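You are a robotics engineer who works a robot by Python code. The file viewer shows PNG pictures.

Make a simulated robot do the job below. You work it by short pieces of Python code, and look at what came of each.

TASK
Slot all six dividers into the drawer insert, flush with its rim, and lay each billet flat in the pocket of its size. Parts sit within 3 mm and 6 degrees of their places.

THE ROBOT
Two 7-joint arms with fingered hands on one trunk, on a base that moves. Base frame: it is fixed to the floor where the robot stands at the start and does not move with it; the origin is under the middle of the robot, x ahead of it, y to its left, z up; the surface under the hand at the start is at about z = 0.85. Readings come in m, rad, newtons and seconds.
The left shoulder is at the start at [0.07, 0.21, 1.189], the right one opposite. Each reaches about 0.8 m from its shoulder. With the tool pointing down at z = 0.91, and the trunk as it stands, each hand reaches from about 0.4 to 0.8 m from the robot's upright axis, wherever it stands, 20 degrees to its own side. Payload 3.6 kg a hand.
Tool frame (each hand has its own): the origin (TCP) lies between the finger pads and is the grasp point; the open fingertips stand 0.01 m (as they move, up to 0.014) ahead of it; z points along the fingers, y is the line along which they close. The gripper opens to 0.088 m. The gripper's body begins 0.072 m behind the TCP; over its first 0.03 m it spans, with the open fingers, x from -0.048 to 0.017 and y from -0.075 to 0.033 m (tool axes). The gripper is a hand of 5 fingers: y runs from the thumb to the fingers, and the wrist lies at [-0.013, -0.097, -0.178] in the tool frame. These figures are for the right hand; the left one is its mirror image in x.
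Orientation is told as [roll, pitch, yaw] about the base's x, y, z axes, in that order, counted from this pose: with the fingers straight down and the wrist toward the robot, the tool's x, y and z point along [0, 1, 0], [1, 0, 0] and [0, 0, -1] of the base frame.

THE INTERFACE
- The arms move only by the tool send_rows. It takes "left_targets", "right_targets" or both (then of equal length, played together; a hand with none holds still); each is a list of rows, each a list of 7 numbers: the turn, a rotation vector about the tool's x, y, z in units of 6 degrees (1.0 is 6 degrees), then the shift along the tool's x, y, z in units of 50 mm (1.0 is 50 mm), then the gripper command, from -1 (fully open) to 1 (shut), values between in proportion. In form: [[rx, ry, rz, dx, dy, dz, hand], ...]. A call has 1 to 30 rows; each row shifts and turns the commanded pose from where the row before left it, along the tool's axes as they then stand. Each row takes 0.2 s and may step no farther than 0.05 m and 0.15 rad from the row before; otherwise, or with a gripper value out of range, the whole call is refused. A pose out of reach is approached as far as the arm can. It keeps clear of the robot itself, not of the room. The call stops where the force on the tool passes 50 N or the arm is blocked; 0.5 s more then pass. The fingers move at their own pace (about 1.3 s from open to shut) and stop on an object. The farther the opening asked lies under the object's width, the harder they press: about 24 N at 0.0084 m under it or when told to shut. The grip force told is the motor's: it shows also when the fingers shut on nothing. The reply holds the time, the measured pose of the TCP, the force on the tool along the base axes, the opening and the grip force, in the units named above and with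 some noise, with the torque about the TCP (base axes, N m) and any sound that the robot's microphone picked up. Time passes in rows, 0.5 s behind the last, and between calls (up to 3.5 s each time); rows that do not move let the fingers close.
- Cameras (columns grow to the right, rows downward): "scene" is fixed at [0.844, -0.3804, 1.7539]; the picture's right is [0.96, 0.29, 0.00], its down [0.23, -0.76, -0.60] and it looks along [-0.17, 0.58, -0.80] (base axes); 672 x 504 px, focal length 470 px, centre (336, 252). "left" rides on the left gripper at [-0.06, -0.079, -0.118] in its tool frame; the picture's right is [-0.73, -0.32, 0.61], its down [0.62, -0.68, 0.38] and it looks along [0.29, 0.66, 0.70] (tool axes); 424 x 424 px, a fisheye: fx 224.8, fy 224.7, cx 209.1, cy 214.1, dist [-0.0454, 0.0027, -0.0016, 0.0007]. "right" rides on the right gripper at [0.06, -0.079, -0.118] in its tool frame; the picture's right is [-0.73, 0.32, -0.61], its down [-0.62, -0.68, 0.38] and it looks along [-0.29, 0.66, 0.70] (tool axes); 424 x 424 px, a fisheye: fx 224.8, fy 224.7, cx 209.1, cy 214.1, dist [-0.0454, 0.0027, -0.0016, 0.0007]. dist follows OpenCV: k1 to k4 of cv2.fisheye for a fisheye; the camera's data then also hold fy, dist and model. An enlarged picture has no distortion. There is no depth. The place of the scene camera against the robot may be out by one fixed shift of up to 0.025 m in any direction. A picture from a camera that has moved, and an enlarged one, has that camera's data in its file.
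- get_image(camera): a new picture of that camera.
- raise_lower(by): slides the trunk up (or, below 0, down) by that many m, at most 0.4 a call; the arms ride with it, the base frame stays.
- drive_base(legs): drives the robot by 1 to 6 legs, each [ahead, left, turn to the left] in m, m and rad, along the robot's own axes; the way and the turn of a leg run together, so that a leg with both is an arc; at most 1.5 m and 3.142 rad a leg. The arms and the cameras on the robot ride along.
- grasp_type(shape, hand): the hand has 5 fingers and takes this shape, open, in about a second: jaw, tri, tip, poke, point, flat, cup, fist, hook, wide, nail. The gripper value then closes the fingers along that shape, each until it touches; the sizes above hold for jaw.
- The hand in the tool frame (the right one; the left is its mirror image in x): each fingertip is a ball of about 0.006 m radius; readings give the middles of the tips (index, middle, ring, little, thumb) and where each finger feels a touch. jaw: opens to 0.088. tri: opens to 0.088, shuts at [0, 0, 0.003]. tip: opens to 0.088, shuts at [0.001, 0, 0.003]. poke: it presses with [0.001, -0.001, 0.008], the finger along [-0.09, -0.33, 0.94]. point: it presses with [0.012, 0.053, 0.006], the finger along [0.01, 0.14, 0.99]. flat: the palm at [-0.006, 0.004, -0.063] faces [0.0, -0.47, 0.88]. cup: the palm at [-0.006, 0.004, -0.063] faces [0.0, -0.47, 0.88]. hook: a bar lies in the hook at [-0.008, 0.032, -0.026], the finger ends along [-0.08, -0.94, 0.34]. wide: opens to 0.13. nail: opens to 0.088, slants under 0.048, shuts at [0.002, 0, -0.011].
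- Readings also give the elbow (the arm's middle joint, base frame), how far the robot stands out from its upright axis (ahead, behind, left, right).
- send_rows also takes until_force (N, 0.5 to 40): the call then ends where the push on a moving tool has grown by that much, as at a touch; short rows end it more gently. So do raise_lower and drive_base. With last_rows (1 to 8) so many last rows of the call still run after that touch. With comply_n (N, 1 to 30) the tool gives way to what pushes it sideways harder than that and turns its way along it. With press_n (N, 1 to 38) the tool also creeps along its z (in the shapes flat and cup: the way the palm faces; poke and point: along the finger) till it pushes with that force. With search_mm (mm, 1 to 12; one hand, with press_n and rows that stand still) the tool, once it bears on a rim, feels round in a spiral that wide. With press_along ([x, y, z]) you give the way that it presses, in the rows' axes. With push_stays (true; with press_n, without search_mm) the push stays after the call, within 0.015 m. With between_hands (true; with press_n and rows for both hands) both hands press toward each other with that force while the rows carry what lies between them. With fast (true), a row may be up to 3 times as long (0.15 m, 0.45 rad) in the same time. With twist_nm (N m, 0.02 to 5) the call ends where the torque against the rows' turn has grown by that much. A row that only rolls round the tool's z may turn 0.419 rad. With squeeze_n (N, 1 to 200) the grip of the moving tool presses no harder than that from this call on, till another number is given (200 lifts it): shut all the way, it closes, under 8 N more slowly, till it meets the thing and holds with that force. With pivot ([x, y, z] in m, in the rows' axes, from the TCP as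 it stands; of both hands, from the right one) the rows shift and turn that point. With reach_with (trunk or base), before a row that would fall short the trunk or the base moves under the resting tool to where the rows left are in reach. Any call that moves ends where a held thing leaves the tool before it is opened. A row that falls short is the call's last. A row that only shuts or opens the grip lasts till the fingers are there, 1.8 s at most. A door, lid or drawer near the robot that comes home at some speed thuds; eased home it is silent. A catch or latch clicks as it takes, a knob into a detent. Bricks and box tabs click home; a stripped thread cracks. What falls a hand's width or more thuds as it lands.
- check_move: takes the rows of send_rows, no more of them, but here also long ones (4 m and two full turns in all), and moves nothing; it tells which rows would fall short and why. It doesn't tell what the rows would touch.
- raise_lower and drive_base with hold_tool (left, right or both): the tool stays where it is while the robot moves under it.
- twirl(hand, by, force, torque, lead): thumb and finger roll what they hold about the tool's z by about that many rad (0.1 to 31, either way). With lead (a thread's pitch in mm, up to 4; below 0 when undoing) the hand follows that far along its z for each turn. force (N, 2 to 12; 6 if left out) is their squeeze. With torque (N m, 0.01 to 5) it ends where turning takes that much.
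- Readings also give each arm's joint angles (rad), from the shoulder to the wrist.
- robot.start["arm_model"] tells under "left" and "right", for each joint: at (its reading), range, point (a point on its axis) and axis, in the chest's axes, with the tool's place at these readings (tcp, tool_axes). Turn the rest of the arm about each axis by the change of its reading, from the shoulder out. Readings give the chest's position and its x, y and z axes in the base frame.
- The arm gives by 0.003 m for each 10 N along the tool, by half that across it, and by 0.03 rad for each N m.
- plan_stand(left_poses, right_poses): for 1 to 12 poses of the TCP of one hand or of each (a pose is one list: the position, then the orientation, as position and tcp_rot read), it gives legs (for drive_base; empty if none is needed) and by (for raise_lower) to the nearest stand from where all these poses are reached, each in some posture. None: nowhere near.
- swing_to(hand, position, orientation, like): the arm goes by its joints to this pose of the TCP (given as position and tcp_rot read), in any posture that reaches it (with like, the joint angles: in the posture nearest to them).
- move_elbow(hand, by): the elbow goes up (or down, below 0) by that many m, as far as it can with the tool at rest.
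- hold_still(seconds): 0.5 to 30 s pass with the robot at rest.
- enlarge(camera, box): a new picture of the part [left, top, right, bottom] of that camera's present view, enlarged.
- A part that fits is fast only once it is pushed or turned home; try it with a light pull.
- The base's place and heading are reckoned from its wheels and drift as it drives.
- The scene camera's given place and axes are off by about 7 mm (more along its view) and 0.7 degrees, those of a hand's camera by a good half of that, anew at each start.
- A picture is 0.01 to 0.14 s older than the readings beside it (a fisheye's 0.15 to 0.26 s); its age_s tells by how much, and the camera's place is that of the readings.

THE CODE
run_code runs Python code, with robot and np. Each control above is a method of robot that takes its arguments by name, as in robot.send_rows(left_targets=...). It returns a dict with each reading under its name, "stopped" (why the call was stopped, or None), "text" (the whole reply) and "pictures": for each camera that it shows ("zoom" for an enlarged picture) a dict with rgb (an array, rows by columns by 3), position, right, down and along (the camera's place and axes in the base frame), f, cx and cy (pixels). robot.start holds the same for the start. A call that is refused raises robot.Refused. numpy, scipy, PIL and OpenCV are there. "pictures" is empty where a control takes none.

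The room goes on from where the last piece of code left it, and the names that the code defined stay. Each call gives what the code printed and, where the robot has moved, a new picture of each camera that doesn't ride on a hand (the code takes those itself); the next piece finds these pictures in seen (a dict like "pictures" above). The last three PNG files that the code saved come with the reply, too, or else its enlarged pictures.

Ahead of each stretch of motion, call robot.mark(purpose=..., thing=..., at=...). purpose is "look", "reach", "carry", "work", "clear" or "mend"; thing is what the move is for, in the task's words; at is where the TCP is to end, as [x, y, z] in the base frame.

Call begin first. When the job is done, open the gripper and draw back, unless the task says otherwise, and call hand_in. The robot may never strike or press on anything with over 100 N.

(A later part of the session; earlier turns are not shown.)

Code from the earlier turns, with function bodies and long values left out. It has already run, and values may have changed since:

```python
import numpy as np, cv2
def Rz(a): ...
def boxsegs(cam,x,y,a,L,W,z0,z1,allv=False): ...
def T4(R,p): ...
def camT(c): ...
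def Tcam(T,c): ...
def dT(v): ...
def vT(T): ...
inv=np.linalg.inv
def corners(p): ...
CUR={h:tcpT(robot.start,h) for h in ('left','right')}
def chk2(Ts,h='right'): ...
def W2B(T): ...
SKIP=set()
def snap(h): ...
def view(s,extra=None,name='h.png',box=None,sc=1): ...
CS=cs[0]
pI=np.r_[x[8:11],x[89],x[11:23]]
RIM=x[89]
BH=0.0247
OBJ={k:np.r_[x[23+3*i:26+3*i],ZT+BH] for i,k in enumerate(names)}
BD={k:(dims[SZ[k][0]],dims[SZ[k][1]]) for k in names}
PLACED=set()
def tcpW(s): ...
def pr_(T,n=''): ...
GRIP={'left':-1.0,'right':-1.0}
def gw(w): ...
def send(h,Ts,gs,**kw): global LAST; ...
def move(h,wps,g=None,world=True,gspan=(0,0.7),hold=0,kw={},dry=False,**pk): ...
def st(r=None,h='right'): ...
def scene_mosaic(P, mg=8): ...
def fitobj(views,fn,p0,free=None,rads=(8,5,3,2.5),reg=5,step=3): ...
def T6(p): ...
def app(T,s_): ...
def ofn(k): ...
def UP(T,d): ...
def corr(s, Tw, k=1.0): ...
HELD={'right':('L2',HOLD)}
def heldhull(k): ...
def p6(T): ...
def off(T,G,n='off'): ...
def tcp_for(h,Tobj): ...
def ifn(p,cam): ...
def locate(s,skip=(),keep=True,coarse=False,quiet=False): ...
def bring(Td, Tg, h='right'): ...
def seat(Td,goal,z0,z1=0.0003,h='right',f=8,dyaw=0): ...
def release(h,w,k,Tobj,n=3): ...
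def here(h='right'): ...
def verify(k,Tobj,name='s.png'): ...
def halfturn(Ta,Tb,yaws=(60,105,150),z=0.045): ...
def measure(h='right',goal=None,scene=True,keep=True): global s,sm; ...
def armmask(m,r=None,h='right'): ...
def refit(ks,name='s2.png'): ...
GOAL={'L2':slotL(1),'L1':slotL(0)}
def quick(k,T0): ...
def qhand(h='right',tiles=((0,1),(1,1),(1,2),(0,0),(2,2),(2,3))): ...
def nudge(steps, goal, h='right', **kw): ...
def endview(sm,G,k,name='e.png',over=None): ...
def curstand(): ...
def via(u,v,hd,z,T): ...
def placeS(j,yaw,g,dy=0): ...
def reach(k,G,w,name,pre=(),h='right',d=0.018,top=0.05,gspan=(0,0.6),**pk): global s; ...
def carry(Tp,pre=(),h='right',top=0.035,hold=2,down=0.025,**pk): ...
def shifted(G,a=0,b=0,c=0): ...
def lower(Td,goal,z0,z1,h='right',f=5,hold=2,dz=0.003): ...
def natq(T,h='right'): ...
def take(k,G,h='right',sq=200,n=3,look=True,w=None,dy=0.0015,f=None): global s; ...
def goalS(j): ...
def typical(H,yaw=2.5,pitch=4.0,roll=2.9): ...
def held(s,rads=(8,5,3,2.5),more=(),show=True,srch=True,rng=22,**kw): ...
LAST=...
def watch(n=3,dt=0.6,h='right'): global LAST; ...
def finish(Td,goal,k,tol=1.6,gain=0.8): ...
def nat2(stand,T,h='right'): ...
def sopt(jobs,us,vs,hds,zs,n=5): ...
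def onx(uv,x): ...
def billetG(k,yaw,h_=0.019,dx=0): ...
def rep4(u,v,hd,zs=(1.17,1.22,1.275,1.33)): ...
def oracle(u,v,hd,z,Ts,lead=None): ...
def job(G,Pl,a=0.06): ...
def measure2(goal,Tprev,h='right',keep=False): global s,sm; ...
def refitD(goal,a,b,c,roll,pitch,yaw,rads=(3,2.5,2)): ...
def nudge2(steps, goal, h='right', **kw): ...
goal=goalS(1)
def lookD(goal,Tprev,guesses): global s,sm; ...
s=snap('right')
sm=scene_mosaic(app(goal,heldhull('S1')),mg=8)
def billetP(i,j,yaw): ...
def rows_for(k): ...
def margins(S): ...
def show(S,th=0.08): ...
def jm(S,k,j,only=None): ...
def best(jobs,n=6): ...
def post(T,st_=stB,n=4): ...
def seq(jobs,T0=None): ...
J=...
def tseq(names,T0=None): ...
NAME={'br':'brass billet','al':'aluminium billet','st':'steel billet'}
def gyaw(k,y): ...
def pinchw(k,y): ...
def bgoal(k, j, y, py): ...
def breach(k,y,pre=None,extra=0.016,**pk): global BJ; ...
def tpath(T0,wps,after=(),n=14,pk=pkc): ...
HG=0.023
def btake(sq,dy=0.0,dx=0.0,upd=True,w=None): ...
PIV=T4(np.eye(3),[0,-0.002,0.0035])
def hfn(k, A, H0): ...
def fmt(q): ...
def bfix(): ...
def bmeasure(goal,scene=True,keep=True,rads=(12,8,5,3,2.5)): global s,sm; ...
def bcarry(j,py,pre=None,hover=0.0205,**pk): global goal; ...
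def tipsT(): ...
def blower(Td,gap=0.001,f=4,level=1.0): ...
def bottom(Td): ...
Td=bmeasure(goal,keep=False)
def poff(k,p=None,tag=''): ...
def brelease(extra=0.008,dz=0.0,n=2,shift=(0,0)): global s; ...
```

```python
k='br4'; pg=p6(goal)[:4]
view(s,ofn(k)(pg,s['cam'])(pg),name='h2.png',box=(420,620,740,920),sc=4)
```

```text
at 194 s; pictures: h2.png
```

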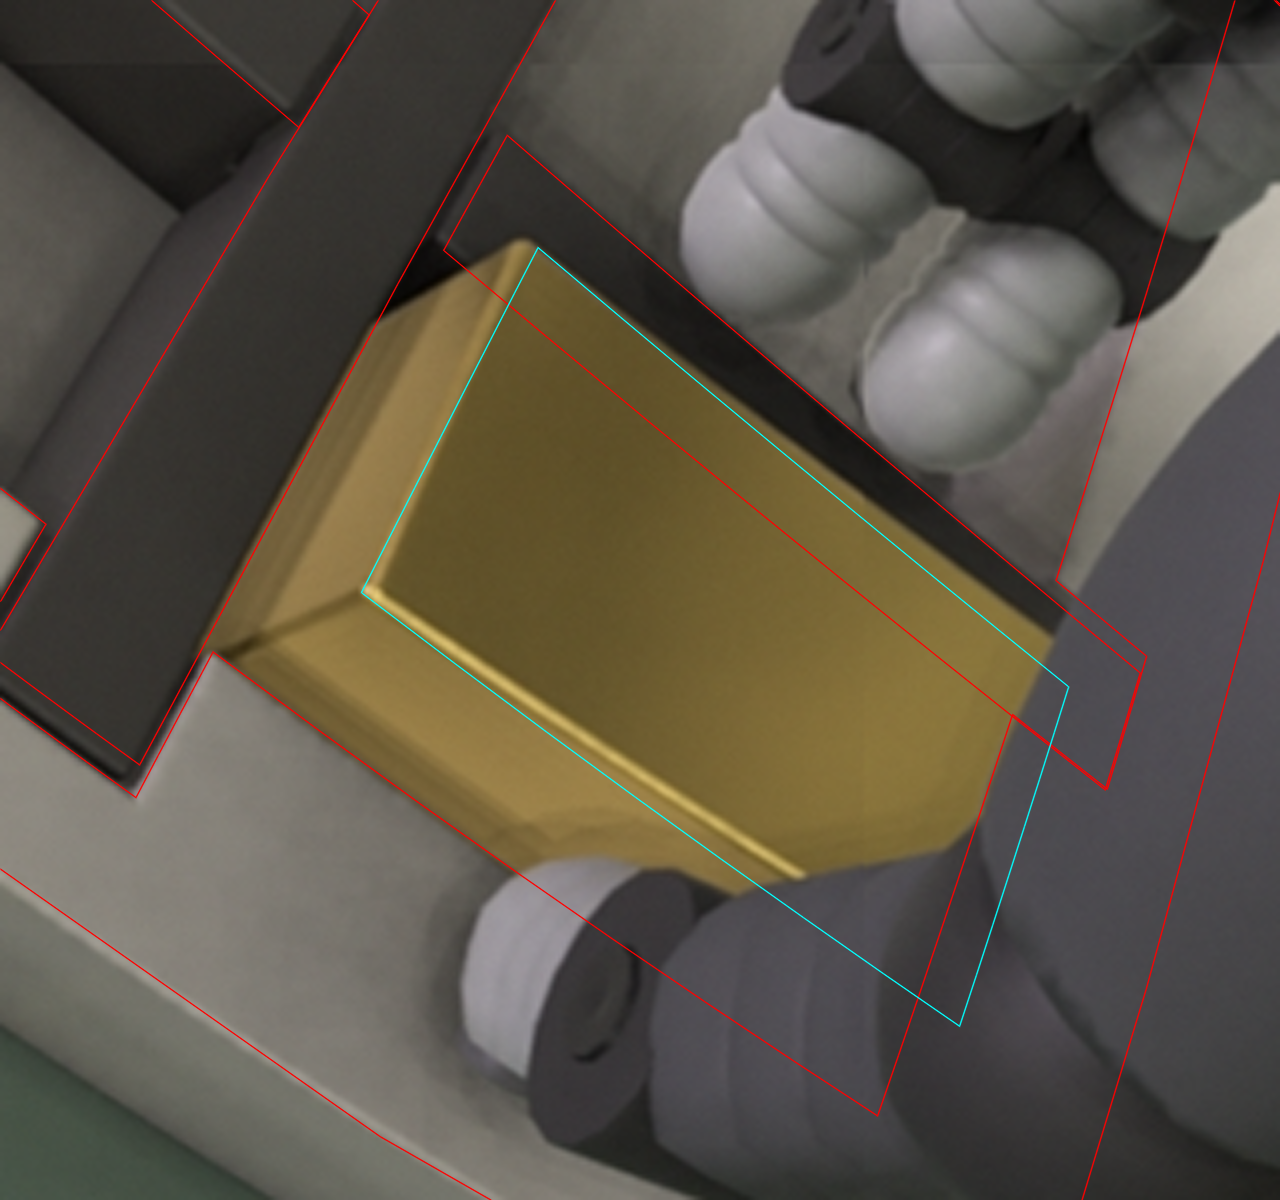

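```python
pkr=dict(vmax=0.04,wmax=0.14,acc=0.013,blend=0.025)
G=billetG('st1',gyaw('st1',-2),HG)
for rest_ in (['br2'],['st5']):
    print(tpath(here(),[UP(here(),0.05),UP(G,0.05),UP(G,0.018)],seq([J['st1']])[1:]+seq([J[n] for n in rest_]),pk=pkr))
ok=breach('st1',-2,pre=[UP(here(),0.05)])
def bcheck(ks=None,name='s2.png'):
    smI=scene_mosaic(np.vstack(corners(pI)[0])); smI['m']=armmask(smI['m'])
    p,e=fitobj([smI],ifn,pI[:4],[0,1,2],rads=(4,2.5)); print('insert shift',((p-pI[:4])*[1e3,1e3,57.3,0]).round(2),e); ex=[]
    for k in (ks or [k for k in BD if k in PLACED]):
        try: p,e=fitobj([smI],ofn(k),OBJ[k],[0,1,2],rads=(6,4,2.5,2),step=2)
        except Exception: print(k,'hidden'); continue
        poff(k,p,str(e)); ex.append(ofn(k)(p,CS)(p))
        if e[0][1]>0.6*2*sum(BD[k])*1000*1.1: OBJ[k]=p
    view(smI,np.concatenate(ex) if ex else None,name=name,box=smI['box']); return smI
if ok: smI=bcheck()
```

```text
(19, 15, 'every row is in reach')
(19, 15, 'every row is in reach')
t=198.6 W [0.4474 0.4134 0.8899] [-0.21  0.28 -2.42] err [ 0.5  0.  -1.1] [-0.2   0.29  0.02] F [0.5, -0.1, 0.2] M [0.0, -0.03, 0.02] open 0.0604 0.1 q [ 1.43 -0.35 -2.2   1.11  1.17 -1.4   2.33]
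    right joints allow a turn about the tool's z of: [0.0, -2.967]
   tips [[0.0079, 0.0362, 0.0032], [-0.0067, 0.0361, 0.0037], [-0.0214, -0.0056, -0.0456], [-0.031, -0.0073, -0.0521], [0.0005, -0.0363, 0.0029]]
locate err 0.48 inl 544 / 868 dTCP mm [-5.8  4.8  0.6] deg [0.1  0.03 0.11]
cam [0.4416 0.4182 0.8905] [-0.12  0.31 -2.31]
goal [0.4469 0.4133 0.873 ] [ 0.    0.   -2.44]
object moved [0.03 0.01 0.04 0.  ] [(0.13, 270)]
insert shift [-0.08  0.06  0.    0.  ] [(0.13, 2164)]
   br4 [(0.34, 203)] off (insert x,y) mm [0.96 0.27] yaw 3.45
at 199 s; pictures: scene, h.png, s2.png
```

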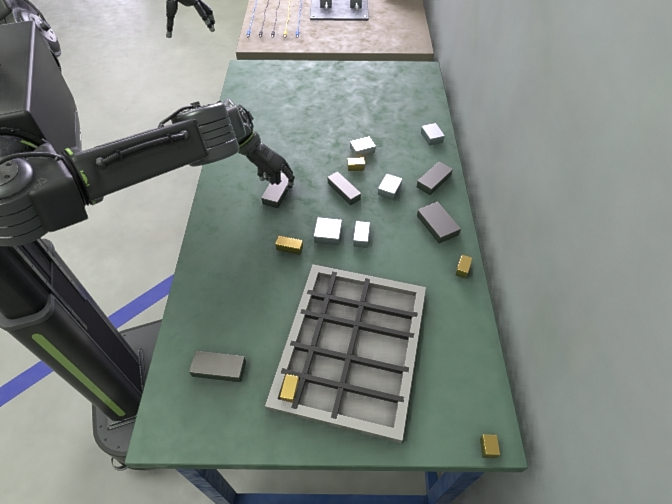

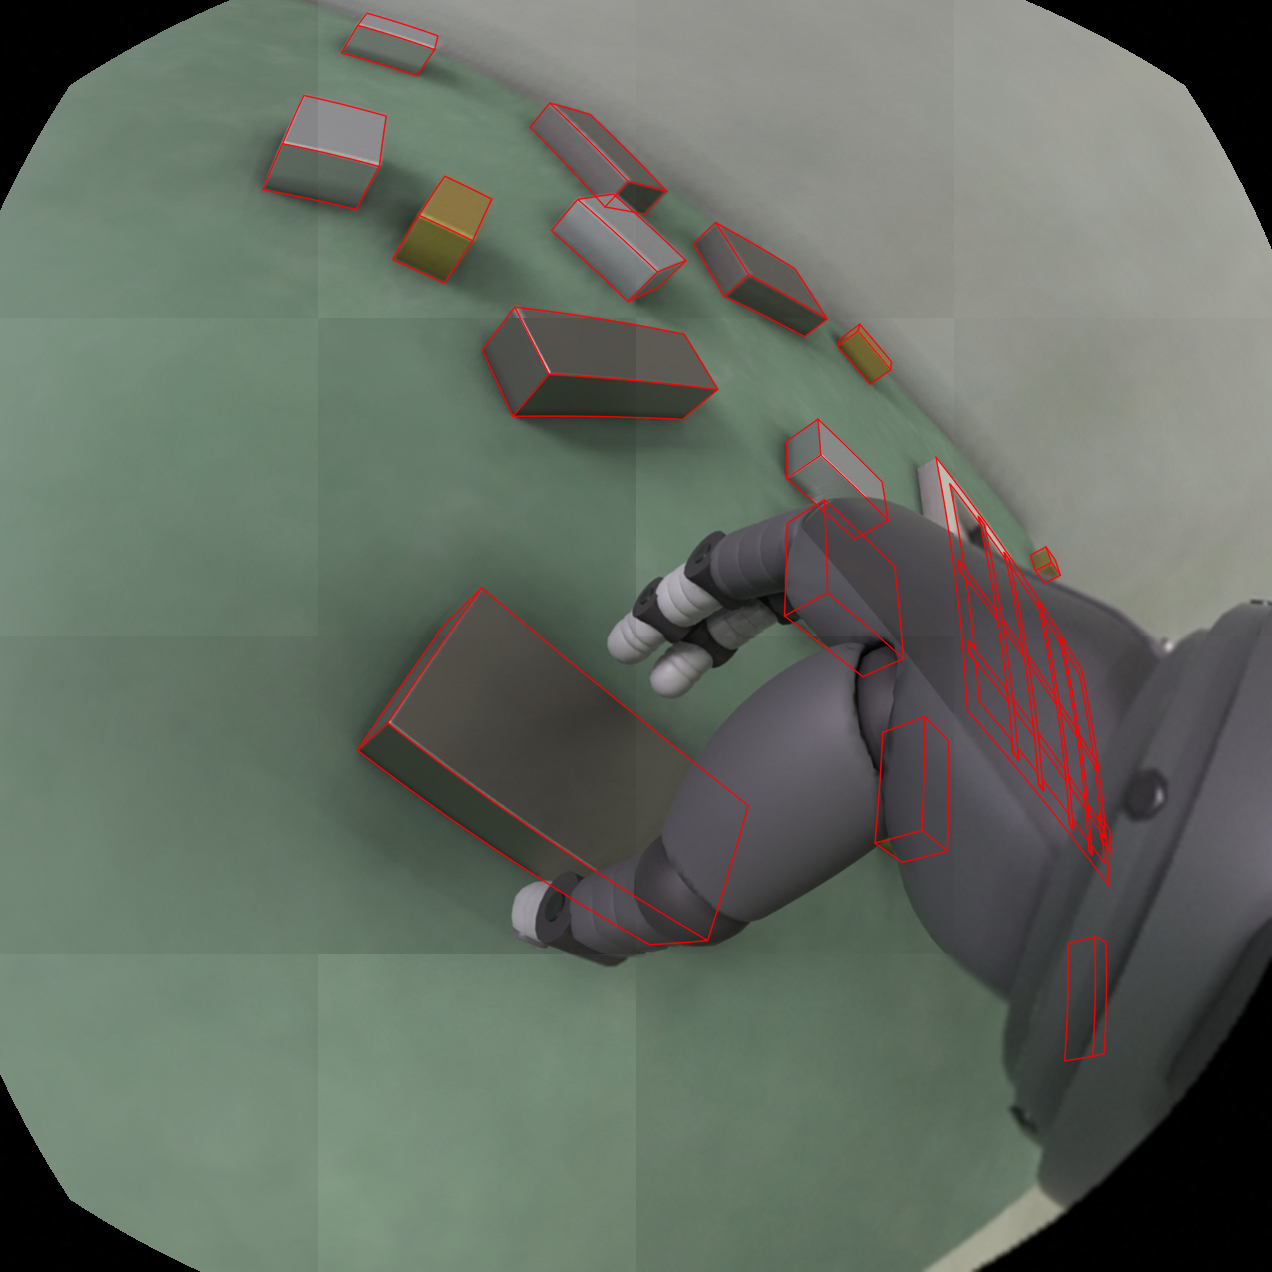

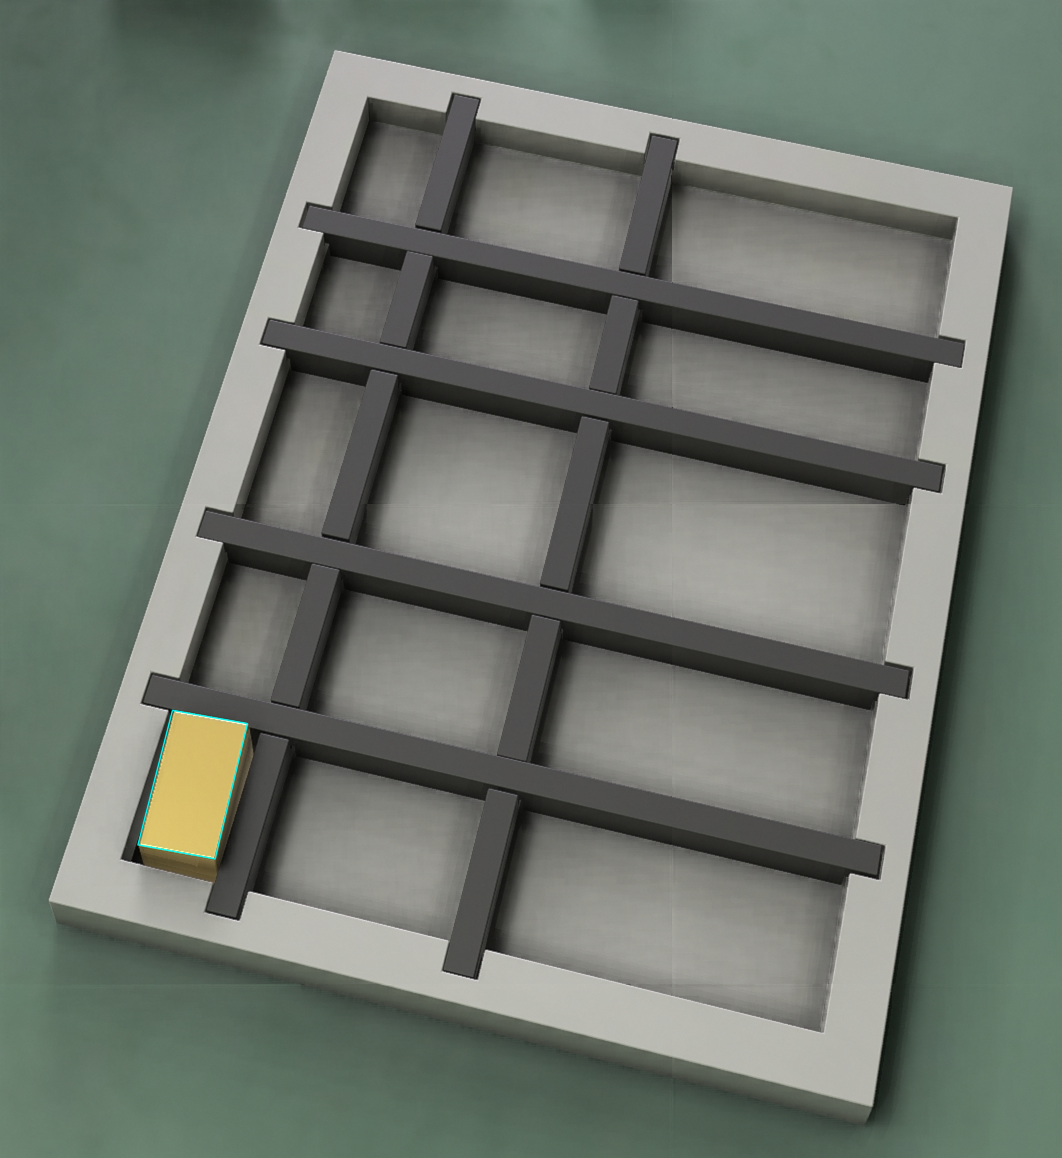

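```python
def btake(sq,dy=0.0,dx=-0.001,hg=None,w=None):
    global s
    k,y=BJ['k'],BJ['y']; p,e=fitobj([s],ofn(k),OBJ[k],[0,1,2]); OBJ[k]=p
    G=billetG(k,gyaw(k,y),hg or HG,dx); BJ['G']=G
    t=chk2([W2B(corr(s,G))])
    if not t.startswith('every'): print(t); return None
    take(k,G,sq=sq,n=2,dy=dy,w=w,look=False); s=snap('right'); locate(s,keep=False); pr_(tcpW(s),'cam'); pr_(G,'goal'); bfix()
    fn,pose=hfn(k,tcpW(s),BJ['H0']); view(s,fn(np.zeros(6),s['cam'])(np.zeros(6))); return True
ok=btake(200,dx=-0.0013,hg=0.022)
```

```text
t=199.9 W [0.4518 0.4061 0.871 ] [-0.15 -0.24 -2.36] err [-0.4 -1.1 -1.5] [-0.27  0.08  0.17] F [0.6, 0.4, -0.8] M [0.01, 0.03, -0.02] open 0.0604 0.1 q [ 1.38 -0.32 -2.2   1.11  1.11 -1.4   2.34]
    right joints allow a turn about the tool's z of: [0.175, -2.967]
t=201.8 W [0.4519 0.4056 0.8702] [-0.15 -0.24 -2.36] err [-0.3 -1.6 -2.3] [-0.27  0.08  0.17] F [-1.6, 0.5, -0.6] M [0.06, 0.06, -0.01] open 0.0339 23.5 q [ 1.38 -0.32 -2.2   1.11  1.11 -1.4   2.34]
    right_touch: [[0.0069, 0.0211, 0.0026], [-0.0074, 0.021, 0.0031], -, -, [-0.0002, -0.0243, 0.0027]]
    right joints allow a turn about the tool's z of: [0.175, -2.967]
   tips [[0.0067, 0.0237, 0.0028], [-0.0078, 0.024, 0.0034], [-0.0208, -0.0061, -0.052], [-0.0298, -0.0068, -0.0566], [-0.0001, -0.0269, 0.0027]]
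locate err 0.61 inl 464 / 785 dTCP mm [-3.7  4.1  1.6] deg [0.1  0.12 0.15]
cam [0.4482 0.4098 0.8718] [-0.06 -0.11 -2.21]
goal [0.4469 0.4121 0.872 ] [ 0.   0.  -2.4]
on table [(0.23, 411)] moved [ 0.48 -0.66 -0.08  0.  ] in hand [ 2.9 -0.9 -2.9] | free fit [(0.15, 416)] rot [ 0.   0.7 -0.3] mm [ 0.1 -0.1 -0.2]
at 202 s; pictures: scene, h.png
```

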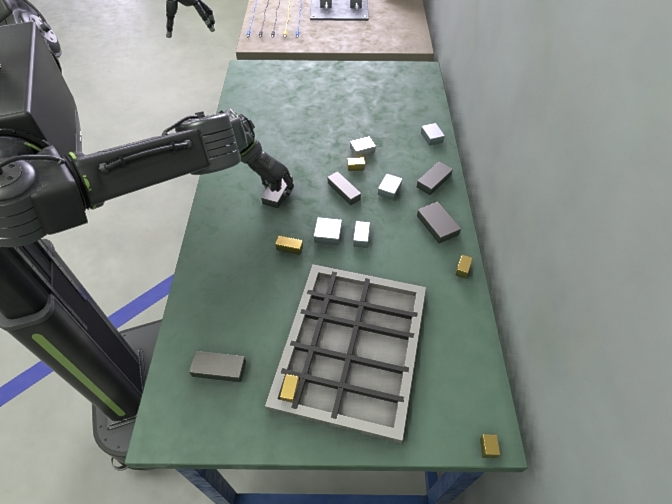

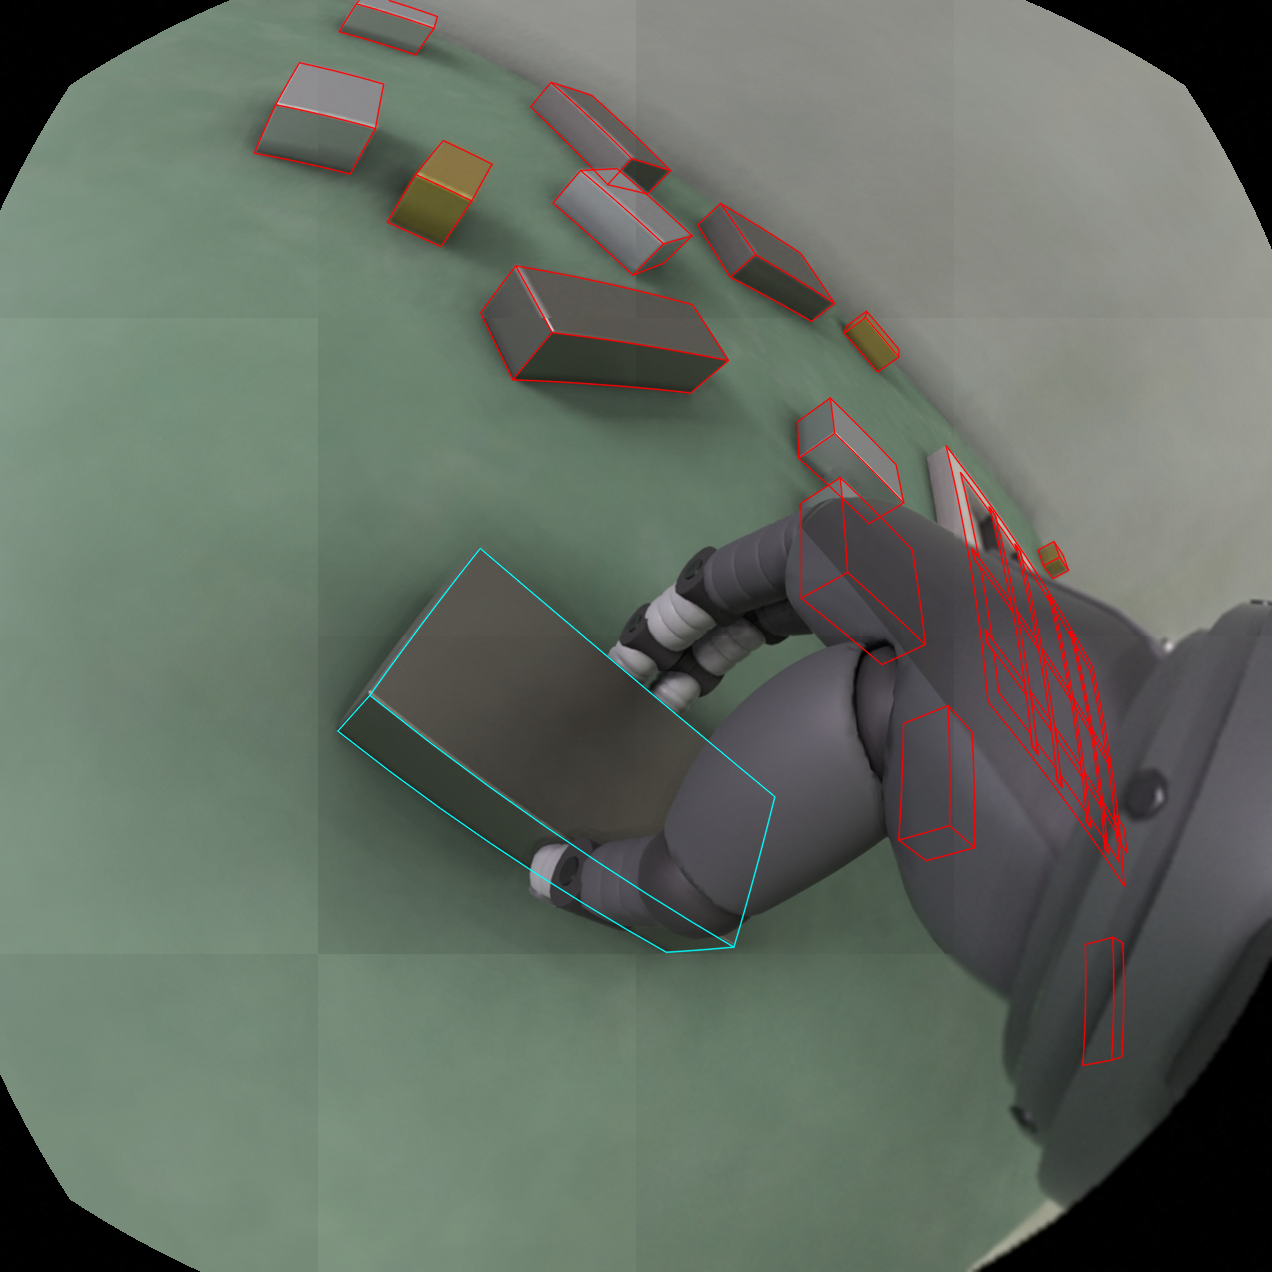

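```python
goal=bgoal('st1',1,BJ['y'],90)
robot.mark(purpose='carry',thing='steel billet',at=W2B(tcp_for('right',goal))[:3,3].tolist())
move('right',[UP(here(),0.012)],vmax=0.006,acc=0.003,hold=2); print(LAST['right_mean force'] if 'right_mean force' in LAST else None, tipsT().tolist())
Td=bmeasure(T6(OBJ['st1']),keep=False)
```

```text
t=203.2 W [0.4532 0.406  0.8828] [-0.27 -0.24 -2.31] err [ 1.  -1.2 -1.7] [-0.38  0.09  0.22] F [0.6, -0.7, -8.6] M [-0.03, 0.01, 0.03] open 0.0331 24.3 q [ 1.41 -0.3  -2.17  1.15  1.12 -1.42  2.35]
    right_touch: [[0.0077, 0.0211, 0.0023], [-0.0072, 0.0213, 0.003], -, -, [0.0002, -0.0236, 0.0039]]
    right joints allow a turn about the tool's z of: [0.175, -2.967]
[0.13, -0.42, -8.37] [[0.0074, 0.0247, 0.003], [-0.0078, 0.024, 0.0034], [-0.0001, -0.0269, 0.0027]]
locate err 0.57 inl 431 / 747 dTCP mm [-4.3  3.1  0. ] deg [0.09 0.06 0.06]
  5dof [(0.16, 264)] rot [-0.5 -3.1 -1.1] mm [1.  0.  0.7]
  6dof [(0.08, 400)] rot [-0.5 -3.6 -0.9] mm [ 0.9 -0.1  0.5]
hand cam mm [ 0.07 -1.05 10.17] deg [-0.57  3.44  0.91]
  both [(0.1, 401), (0.35, 190)] rot [-0.5 -2.8 -1.2] mm [ 1.  -0.2  0.3]
both mm [ 0.1  -0.84 10.55] deg [-0.55  2.93  1.09]
cam [0.4489 0.4091 0.8828] [-0.18 -0.18 -2.24]
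at 203 s; pictures: scene, s.png, h.png
```

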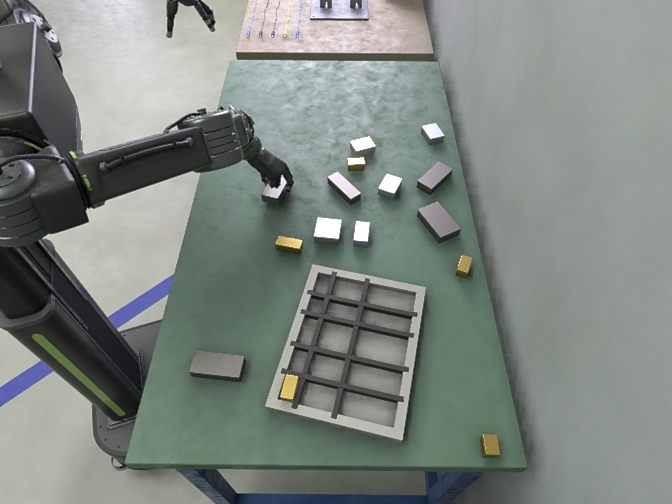

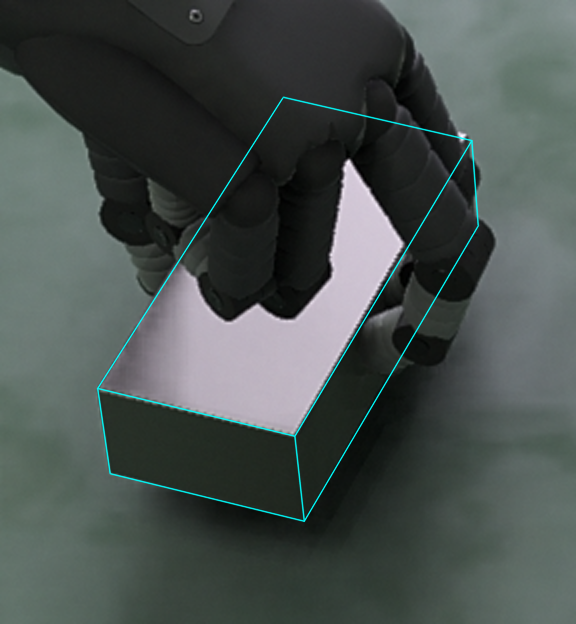

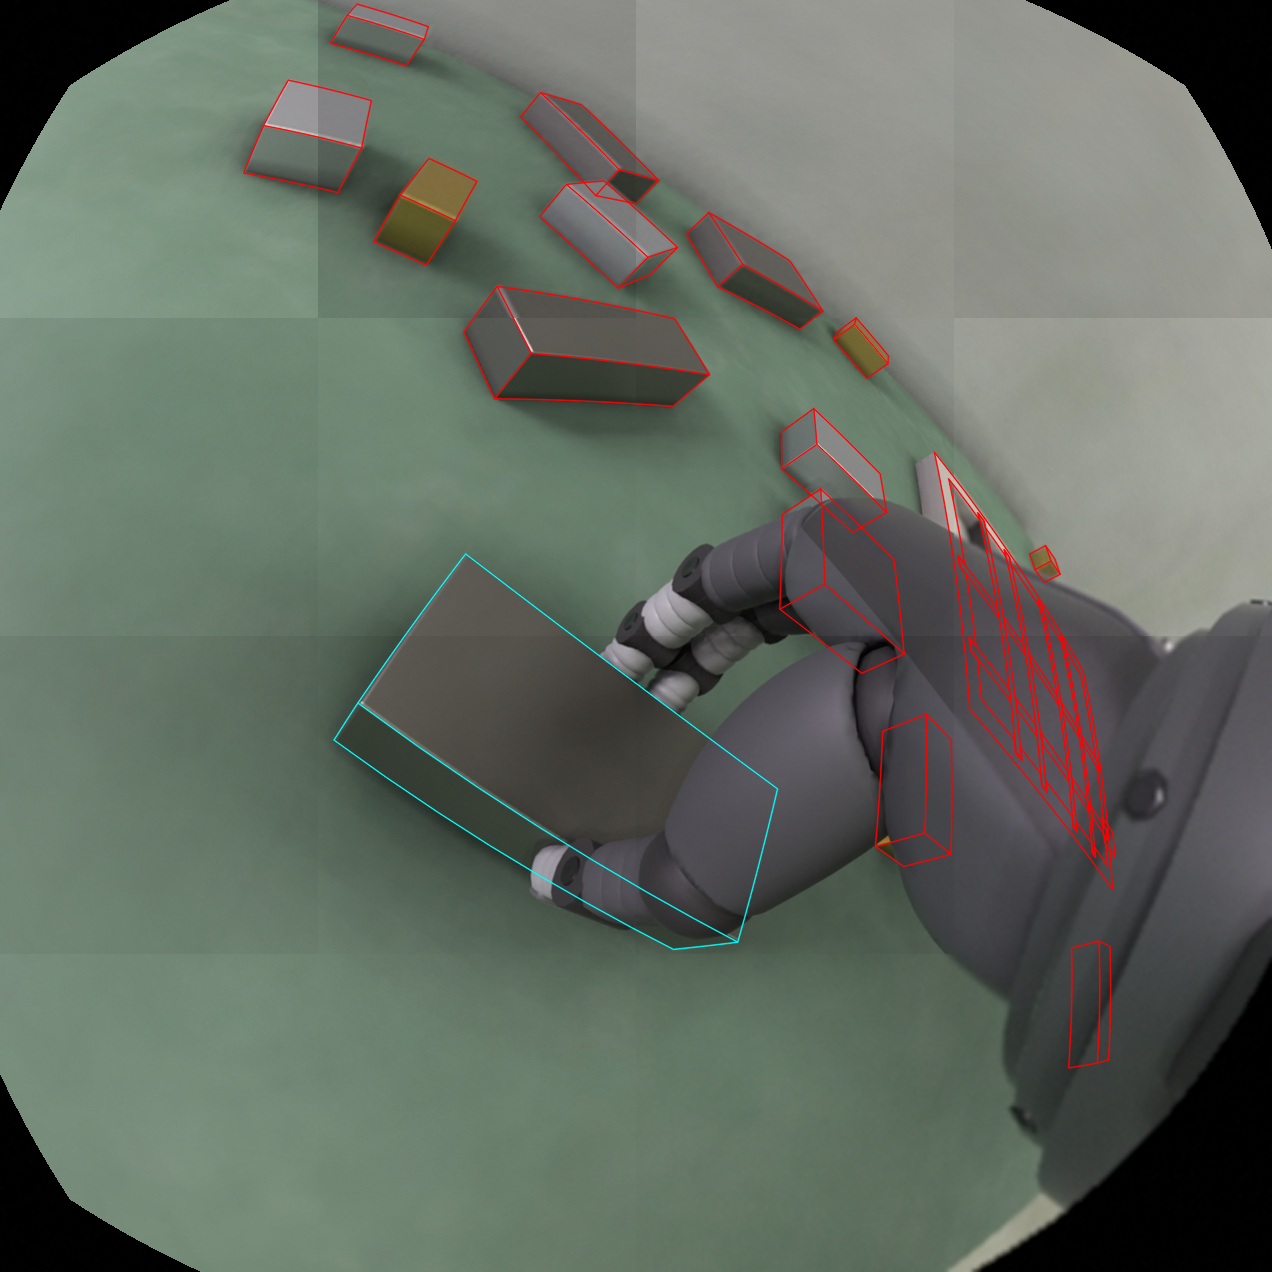

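```python
if bcarry(1,90,pre=[UP(here(),0.05)],vmax=0.033,acc=0.008,hover=0.022): Td=bmeasure(goal); b=bottom(Td)
```

```text
rows 24
t=209.7 W [ 0.8208 -0.0133  0.8981] [ 3.08  0.56 92.35] err [ 1.   1.1 -1.4] [-0.14 -0.17  0.06] F [0.1, 1.3, -8.7] M [0.03, -0.01, -0.01] open 0.0323 23.6 q [ 1.16  0.95 -1.65  0.68  2.46 -1.09 -1.59]
    right_touch: [[0.0073, 0.0216, 0.0031], [-0.0083, 0.0214, 0.003], -, -, [-0.0004, -0.0236, 0.0035]]
    right joints allow a turn about the tool's z of: [0.698, -0.175]
locate err 0.42 inl 1787 / 2587 dTCP mm [-0.2 -2.1  0.8] deg [-0.05  0.07  0.  ]
  5dof [(0.25, 263)] rot [ 0.  -6.8  0.1] mm [0.4 0.  3.2]
  6dof [(0.09, 399)] rot [ 0.  -8.7  0.8] mm [ 0.3 -0.4  2.1]
hand cam mm [-0.81  1.08 18.99] deg [ 0.77  4.33 -1.33]
  both [(0.09, 400), (None, 0)] rot [ 0.  -8.1  0.6] mm [ 0.4 -0.5  1.9]
both mm [-0.74  1.45 19.88] deg [ 0.78  4.85 -1.5 ]
cam [ 0.8206 -0.0154  0.8989] [ 3.15  0.61 92.35]
   bottom (insert x,y) mm [ 2.68 -1.43] height 19.1 tips over rim 17.9
at 210 s; pictures: scene, s.png, h.png
```

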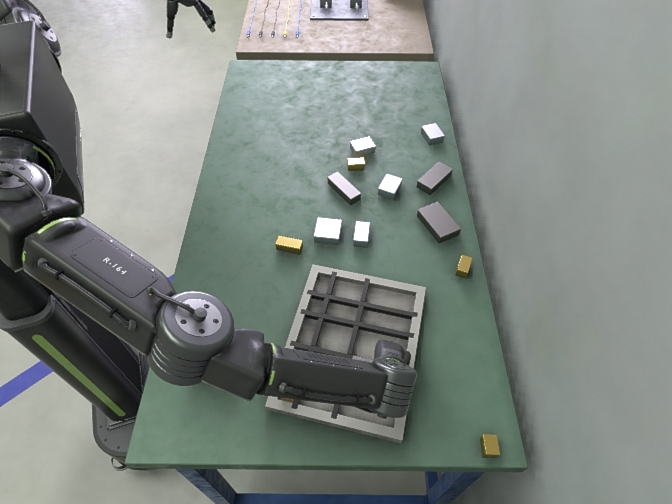

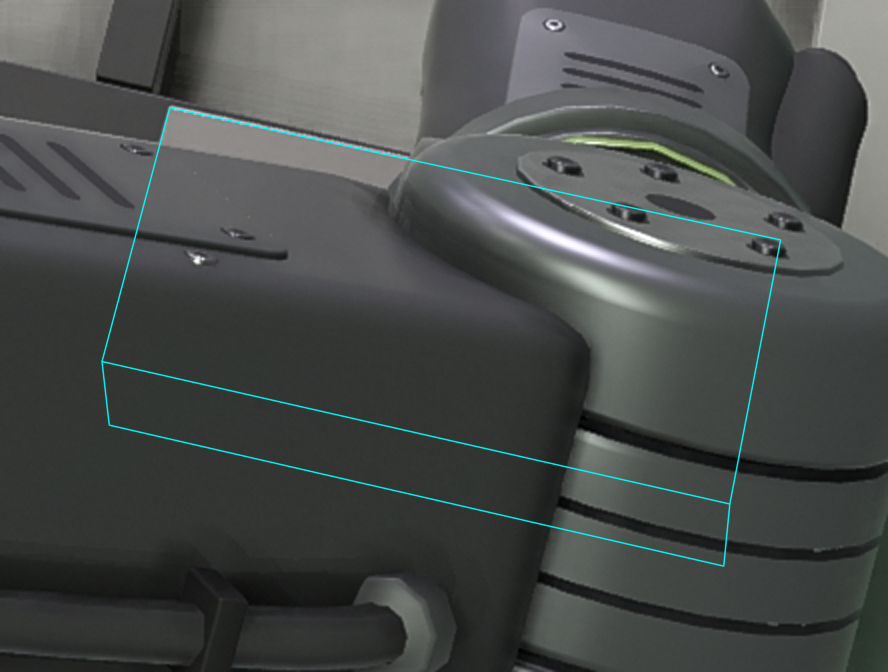

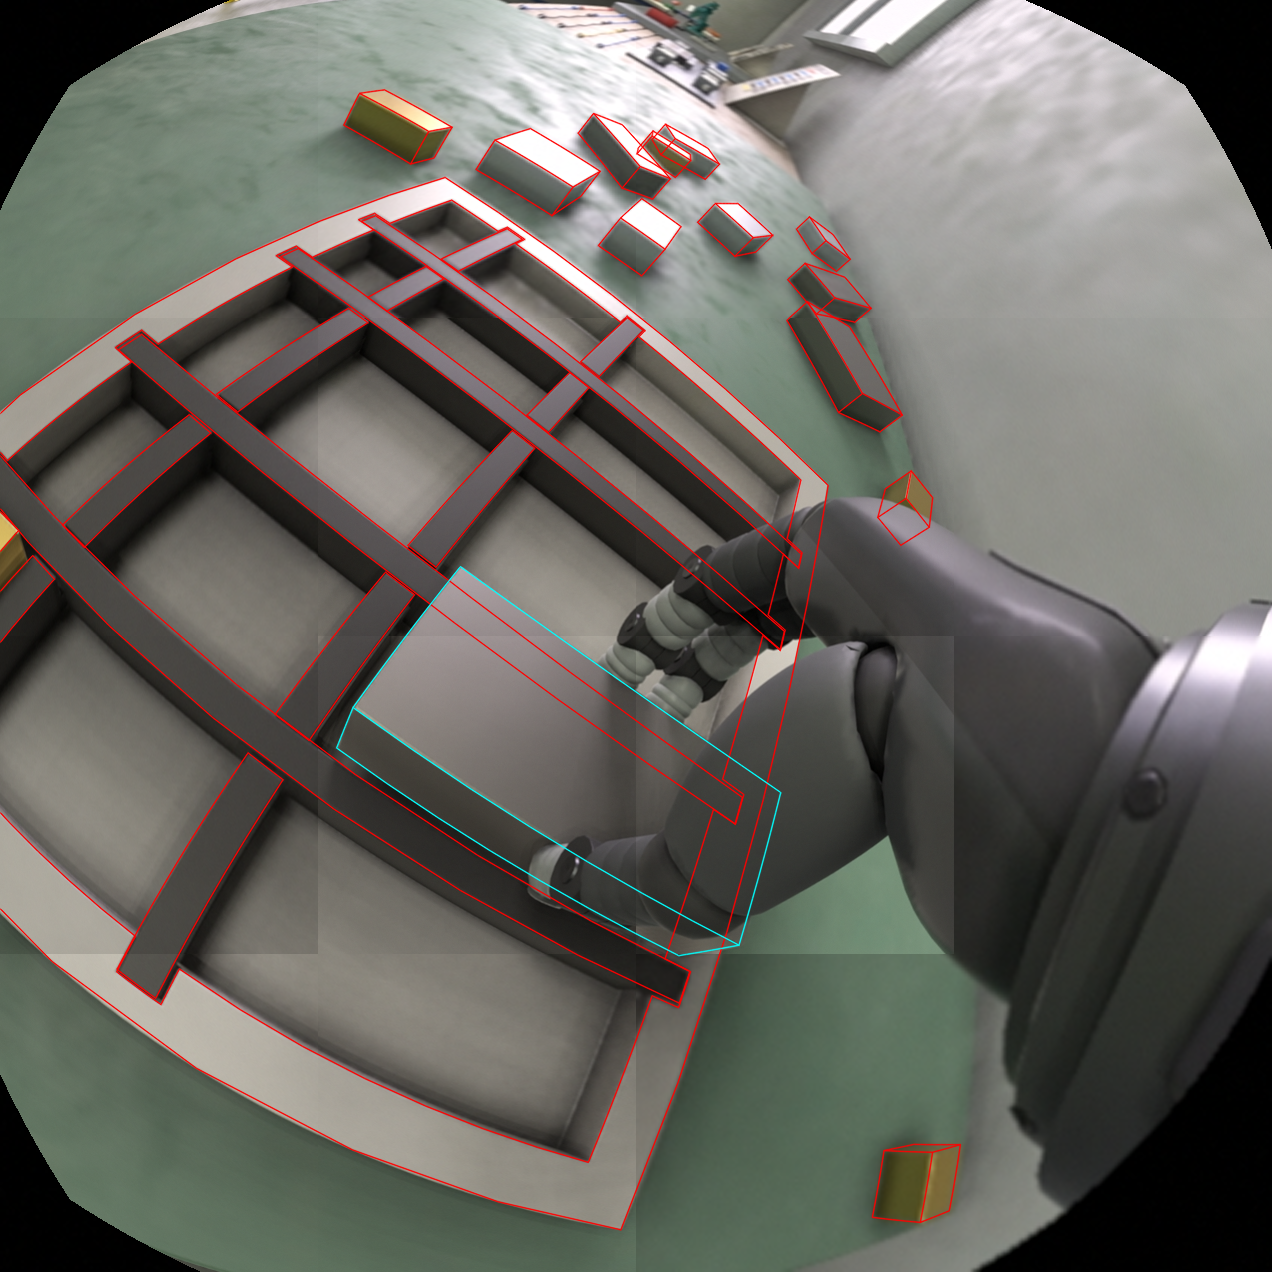

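```python
def blower(Td,gap=0.001,f=4,dmin=0.0008,zc=0.0185):
    k=BJ['k']; Tt=goal@inv(HELD['right'][1]); low=app(Tt,tipsT())[:,2].min()-0.0075; d=max(RIM+gap-low,dmin)
    z0=(inv(goal)@Td)[2,3]; z1=min(z0-0.001,zc); Ta=W2B(bring(Td,UP(goal,z1)))
    dd=inv(CUR['right'])@Ta; m=int(np.ceil(max(np.linalg.norm(dd[:3,3])/0.004,np.linalg.norm(vT(dd)[:3])/0.035)))
    Ts=[CUR['right']@dT(vT(dd)*(i+1)/m) for i in range(m-1)]+[Ta]+[UP(Ta,(d-z1)*a) for a in (0.3,0.62,0.87,1)]; Ts+=[Ts[-1]]
    t=chk2(Ts)
    if not t.startswith('every'): print(t); return None
    print('drop mm',round(d*1e3,1)); r=send('right',Ts,[GRIP['right']]*len(Ts),until_force=f); st(r); return r
fn,pose=hfn('st1',tcpW(s),BJ['H0']); q=np.r_[np.radians([0,-8.4,0.6]),np.array([0.4,-0.3,2.2])*1e-3]; Td=pose(q); BJ['q']=q; HELD['right']=('st1',inv(tcpW(s))@Td)
r=blower(Td,f=6)
if r: Td=bmeasure(goal,keep=False,scene=False); b=bottom(Td)
```

```text
SHORT: row 4 (row 4: joint 6 at its end ; short by 0.005 m and 0.0 rad; the last pose is in reach with the trunk moved by -0.05 m)
at 210 s; pictures: scene
```

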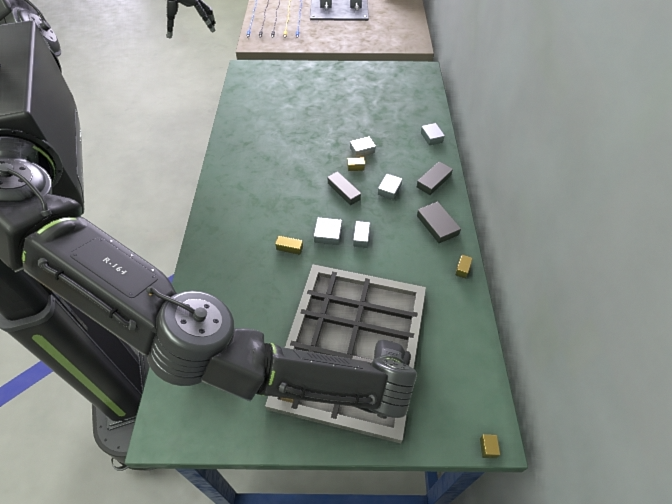

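```python
def blower(Td,gap=0.001,f=4,dmin=0.0008,zc=0.0185,levels=(1.0,0.5,0.25,0.0),aim=(0,0)):
    k=BJ['k']; B=T4(np.eye(3),[0,0,-BH]); tilt=vT(inv(goal)@Td)[:3]*[1,1,0]; z0=(inv(goal@B)@Td@B)[2,3]; z1=min(z0-0.001,zc)
    for lv in levels:
        gl=goal@B@dT(np.r_[tilt*(1-lv),0,0,0])@inv(B); gl[:2,3]+=Rz(pI[2])[:2,:2]@np.array(aim)
        Tt=gl@inv(HELD['right'][1]); low=app(Tt,tipsT())[:,2].min()-0.0075; d=max(RIM+gap-low,dmin)
        Ta=W2B(bring(Td,UP(gl,z1)))
        dd=inv(CUR['right'])@Ta; m=int(np.ceil(max(np.linalg.norm(dd[:3,3])/0.004,np.linalg.norm(vT(dd)[:3])/0.035)))
        Ts=[CUR['right']@dT(vT(dd)*(i+1)/m) for i in range(m-1)]+[Ta]+[UP(Ta,(d-z1)*a) for a in (0.3,0.62,0.87,1)]; Ts+=[Ts[-1]]
        t=chk2(Ts)
        if t.startswith('every'): break
        print(lv,t)
    else: return None
    print('level',lv,'drop mm',round(d*1e3,1)); r=send('right',Ts,[GRIP['right']]*len(Ts),until_force=f); st(r); return r
r=blower(Td,f=7,levels=(0.4,0.2,0.0))
if r: Td=bmeasure(goal,keep=False,scene=False); b=bottom(Td)
```

```text
level 0.4 drop mm 4.0
t=211.3 W [ 0.8183 -0.0129  0.883 ] [ 5.43  0.21 93.89] err [ 0.7  0.2 -0.8] [-0.07  0.1   0.06] F [0.5, -0.6, -8.3] M [0.0, -0.03, 0.0] open 0.0319 23.9 q [ 1.11  0.83 -1.57  0.45  2.45 -1.22 -1.67]
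    right_touch: [[0.007, 0.0214, 0.0025], [-0.0077, 0.0217, 0.0028], -, -, [-0.0014, -0.0241, 0.0023]]
    right joints allow a turn about the tool's z of: [0.698, 0.0]
locate err 0.43 inl 1775 / 2608 dTCP mm [-0.3 -1.2  1.5] deg [-0.09  0.   -0.02]
  5dof [(0.44, 252)] rot [-4.7 -4.7 -0.7] mm [-0.2  0.   3. ]
  6dof [(0.49, 383)] rot [-5.  -5.8 -0.4] mm [-0.3 -0.1  2.9]
hand cam mm [0.83 0.08 4.8 ] deg [-4.41 -0.43  0.91]
cam [ 0.8181 -0.014   0.8846] [ 5.44  0.3  93.87]
   bottom (insert x,y) mm [-1.02  1.81] height 4.9 tips over rim 3.3
at 211 s; pictures: scene, h.png
```

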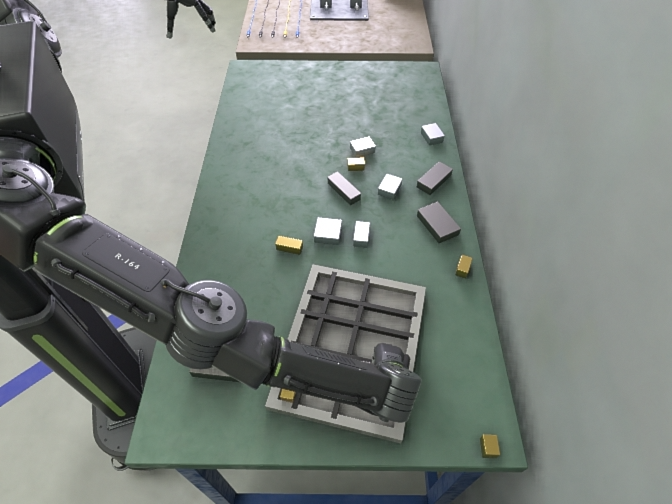

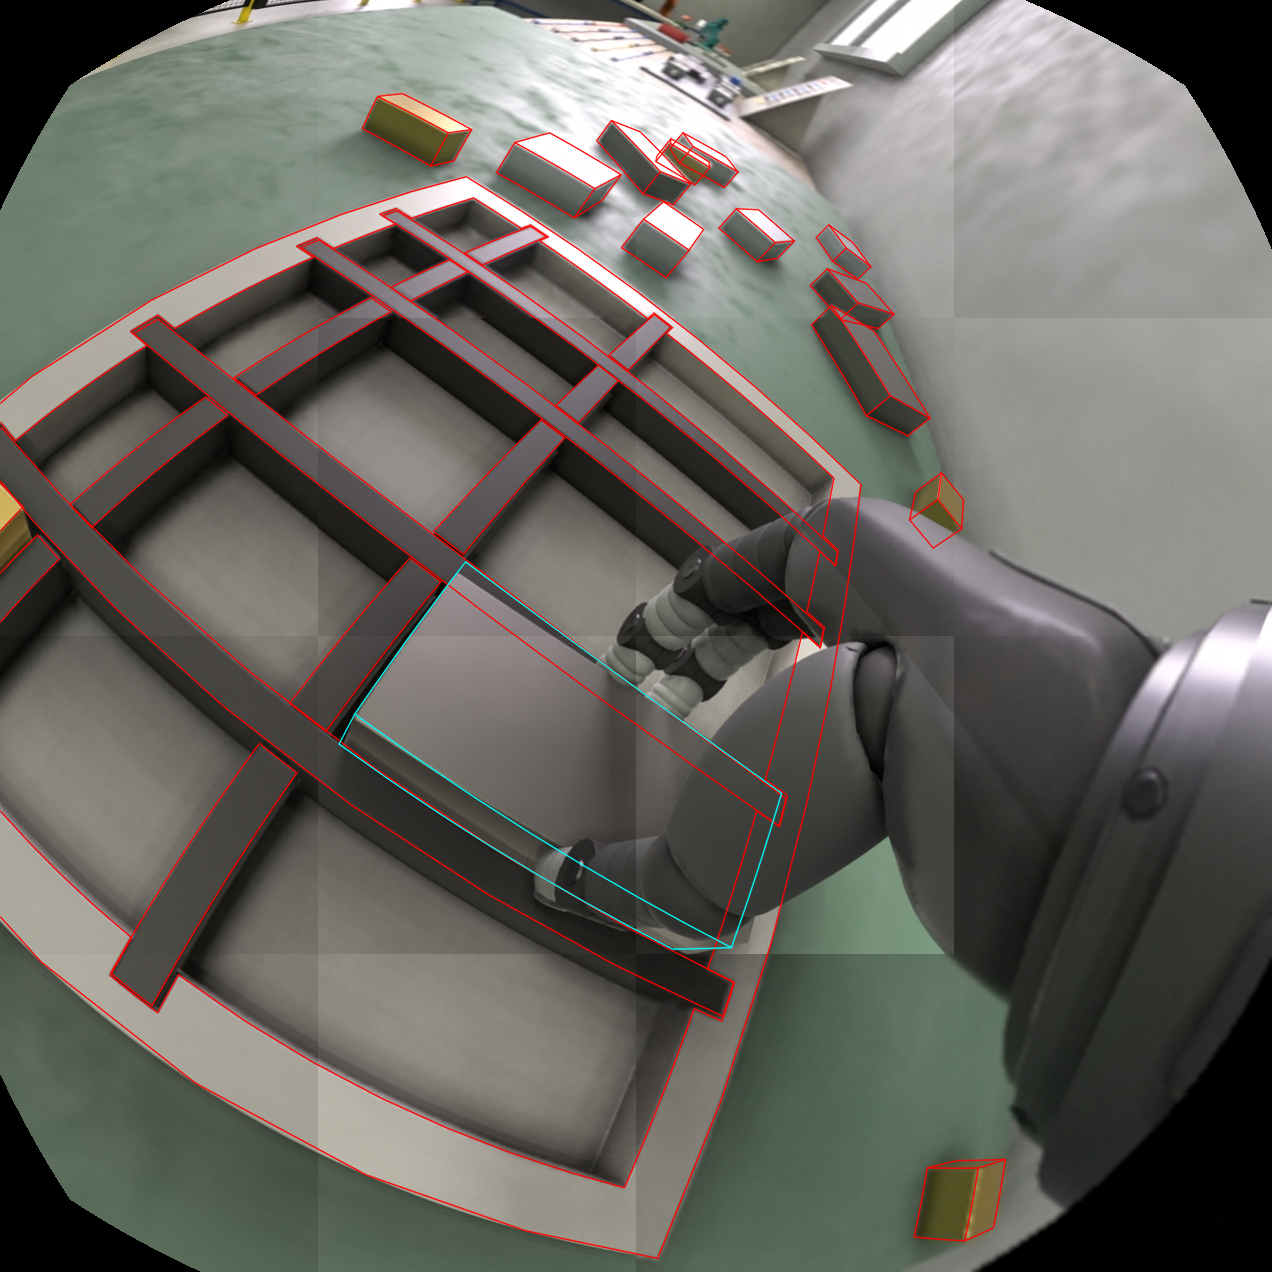

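```python
def hfn(k,A,H0,top=False):
    def pose(q): return A@PIV@dT(np.asarray(q))@inv(PIV)@H0
    def fn(p,cam):
        T=pose(p); c=Tcam(inv(T)@camT(cam),cam); loc=boxsegs(c,0,0,0,*BD[k],-BH,0,[False]*4 if top else False)[0]
        return lambda q: app(pose(q),loc)
    return fn,pose
def binside(new=True,q=None):
    # held billet, sunk in its pocket: top edges only, and only what is likely to have changed
    global s
    k=BJ['k']
    if new: s=snap('right'); locate(s,keep=False)
    A=tcpW(s); fn,pose=hfn(k,A,BJ['H0'],top=True); q0=BJ['q'] if q is None else q
    print(' unchanged:',end=''); bottom(pose(q0))
    q1,e=fitobj([s],fn,q0,[1,2,3,5],rads=(6,4,3,2.5),step=2,reg=100); print('  top fit',e,fmt(q1)); Td=pose(q1); off(Td,goal,'  '); b=bottom(Td)
    view(s,fn(q1,s['cam'])(q1),name='h2.png',box=(280,500,840,1000),sc=2); return Td,b,q1
Td,b,q1=binside(False,q)
print(chk2([UP(CUR['right'],-0.002)]))
```

```text
unchanged:   bottom (insert x,y) mm [-0.47  0.06] height 5.4 tips over rim 3.3
  top fit [(0.31, 267)] rot [ 0.  -8.7 -1.2] mm [-0.3 -0.3  2.1]
   mm [ 1.07 -0.14  5.4 ] deg [0.32 3.23 1.78]
   bottom (insert x,y) mm [0.32 0.02] height 5.4 tips over rim 3.3
every row is in reach
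at 211 s; pictures: scene, h2.png
```

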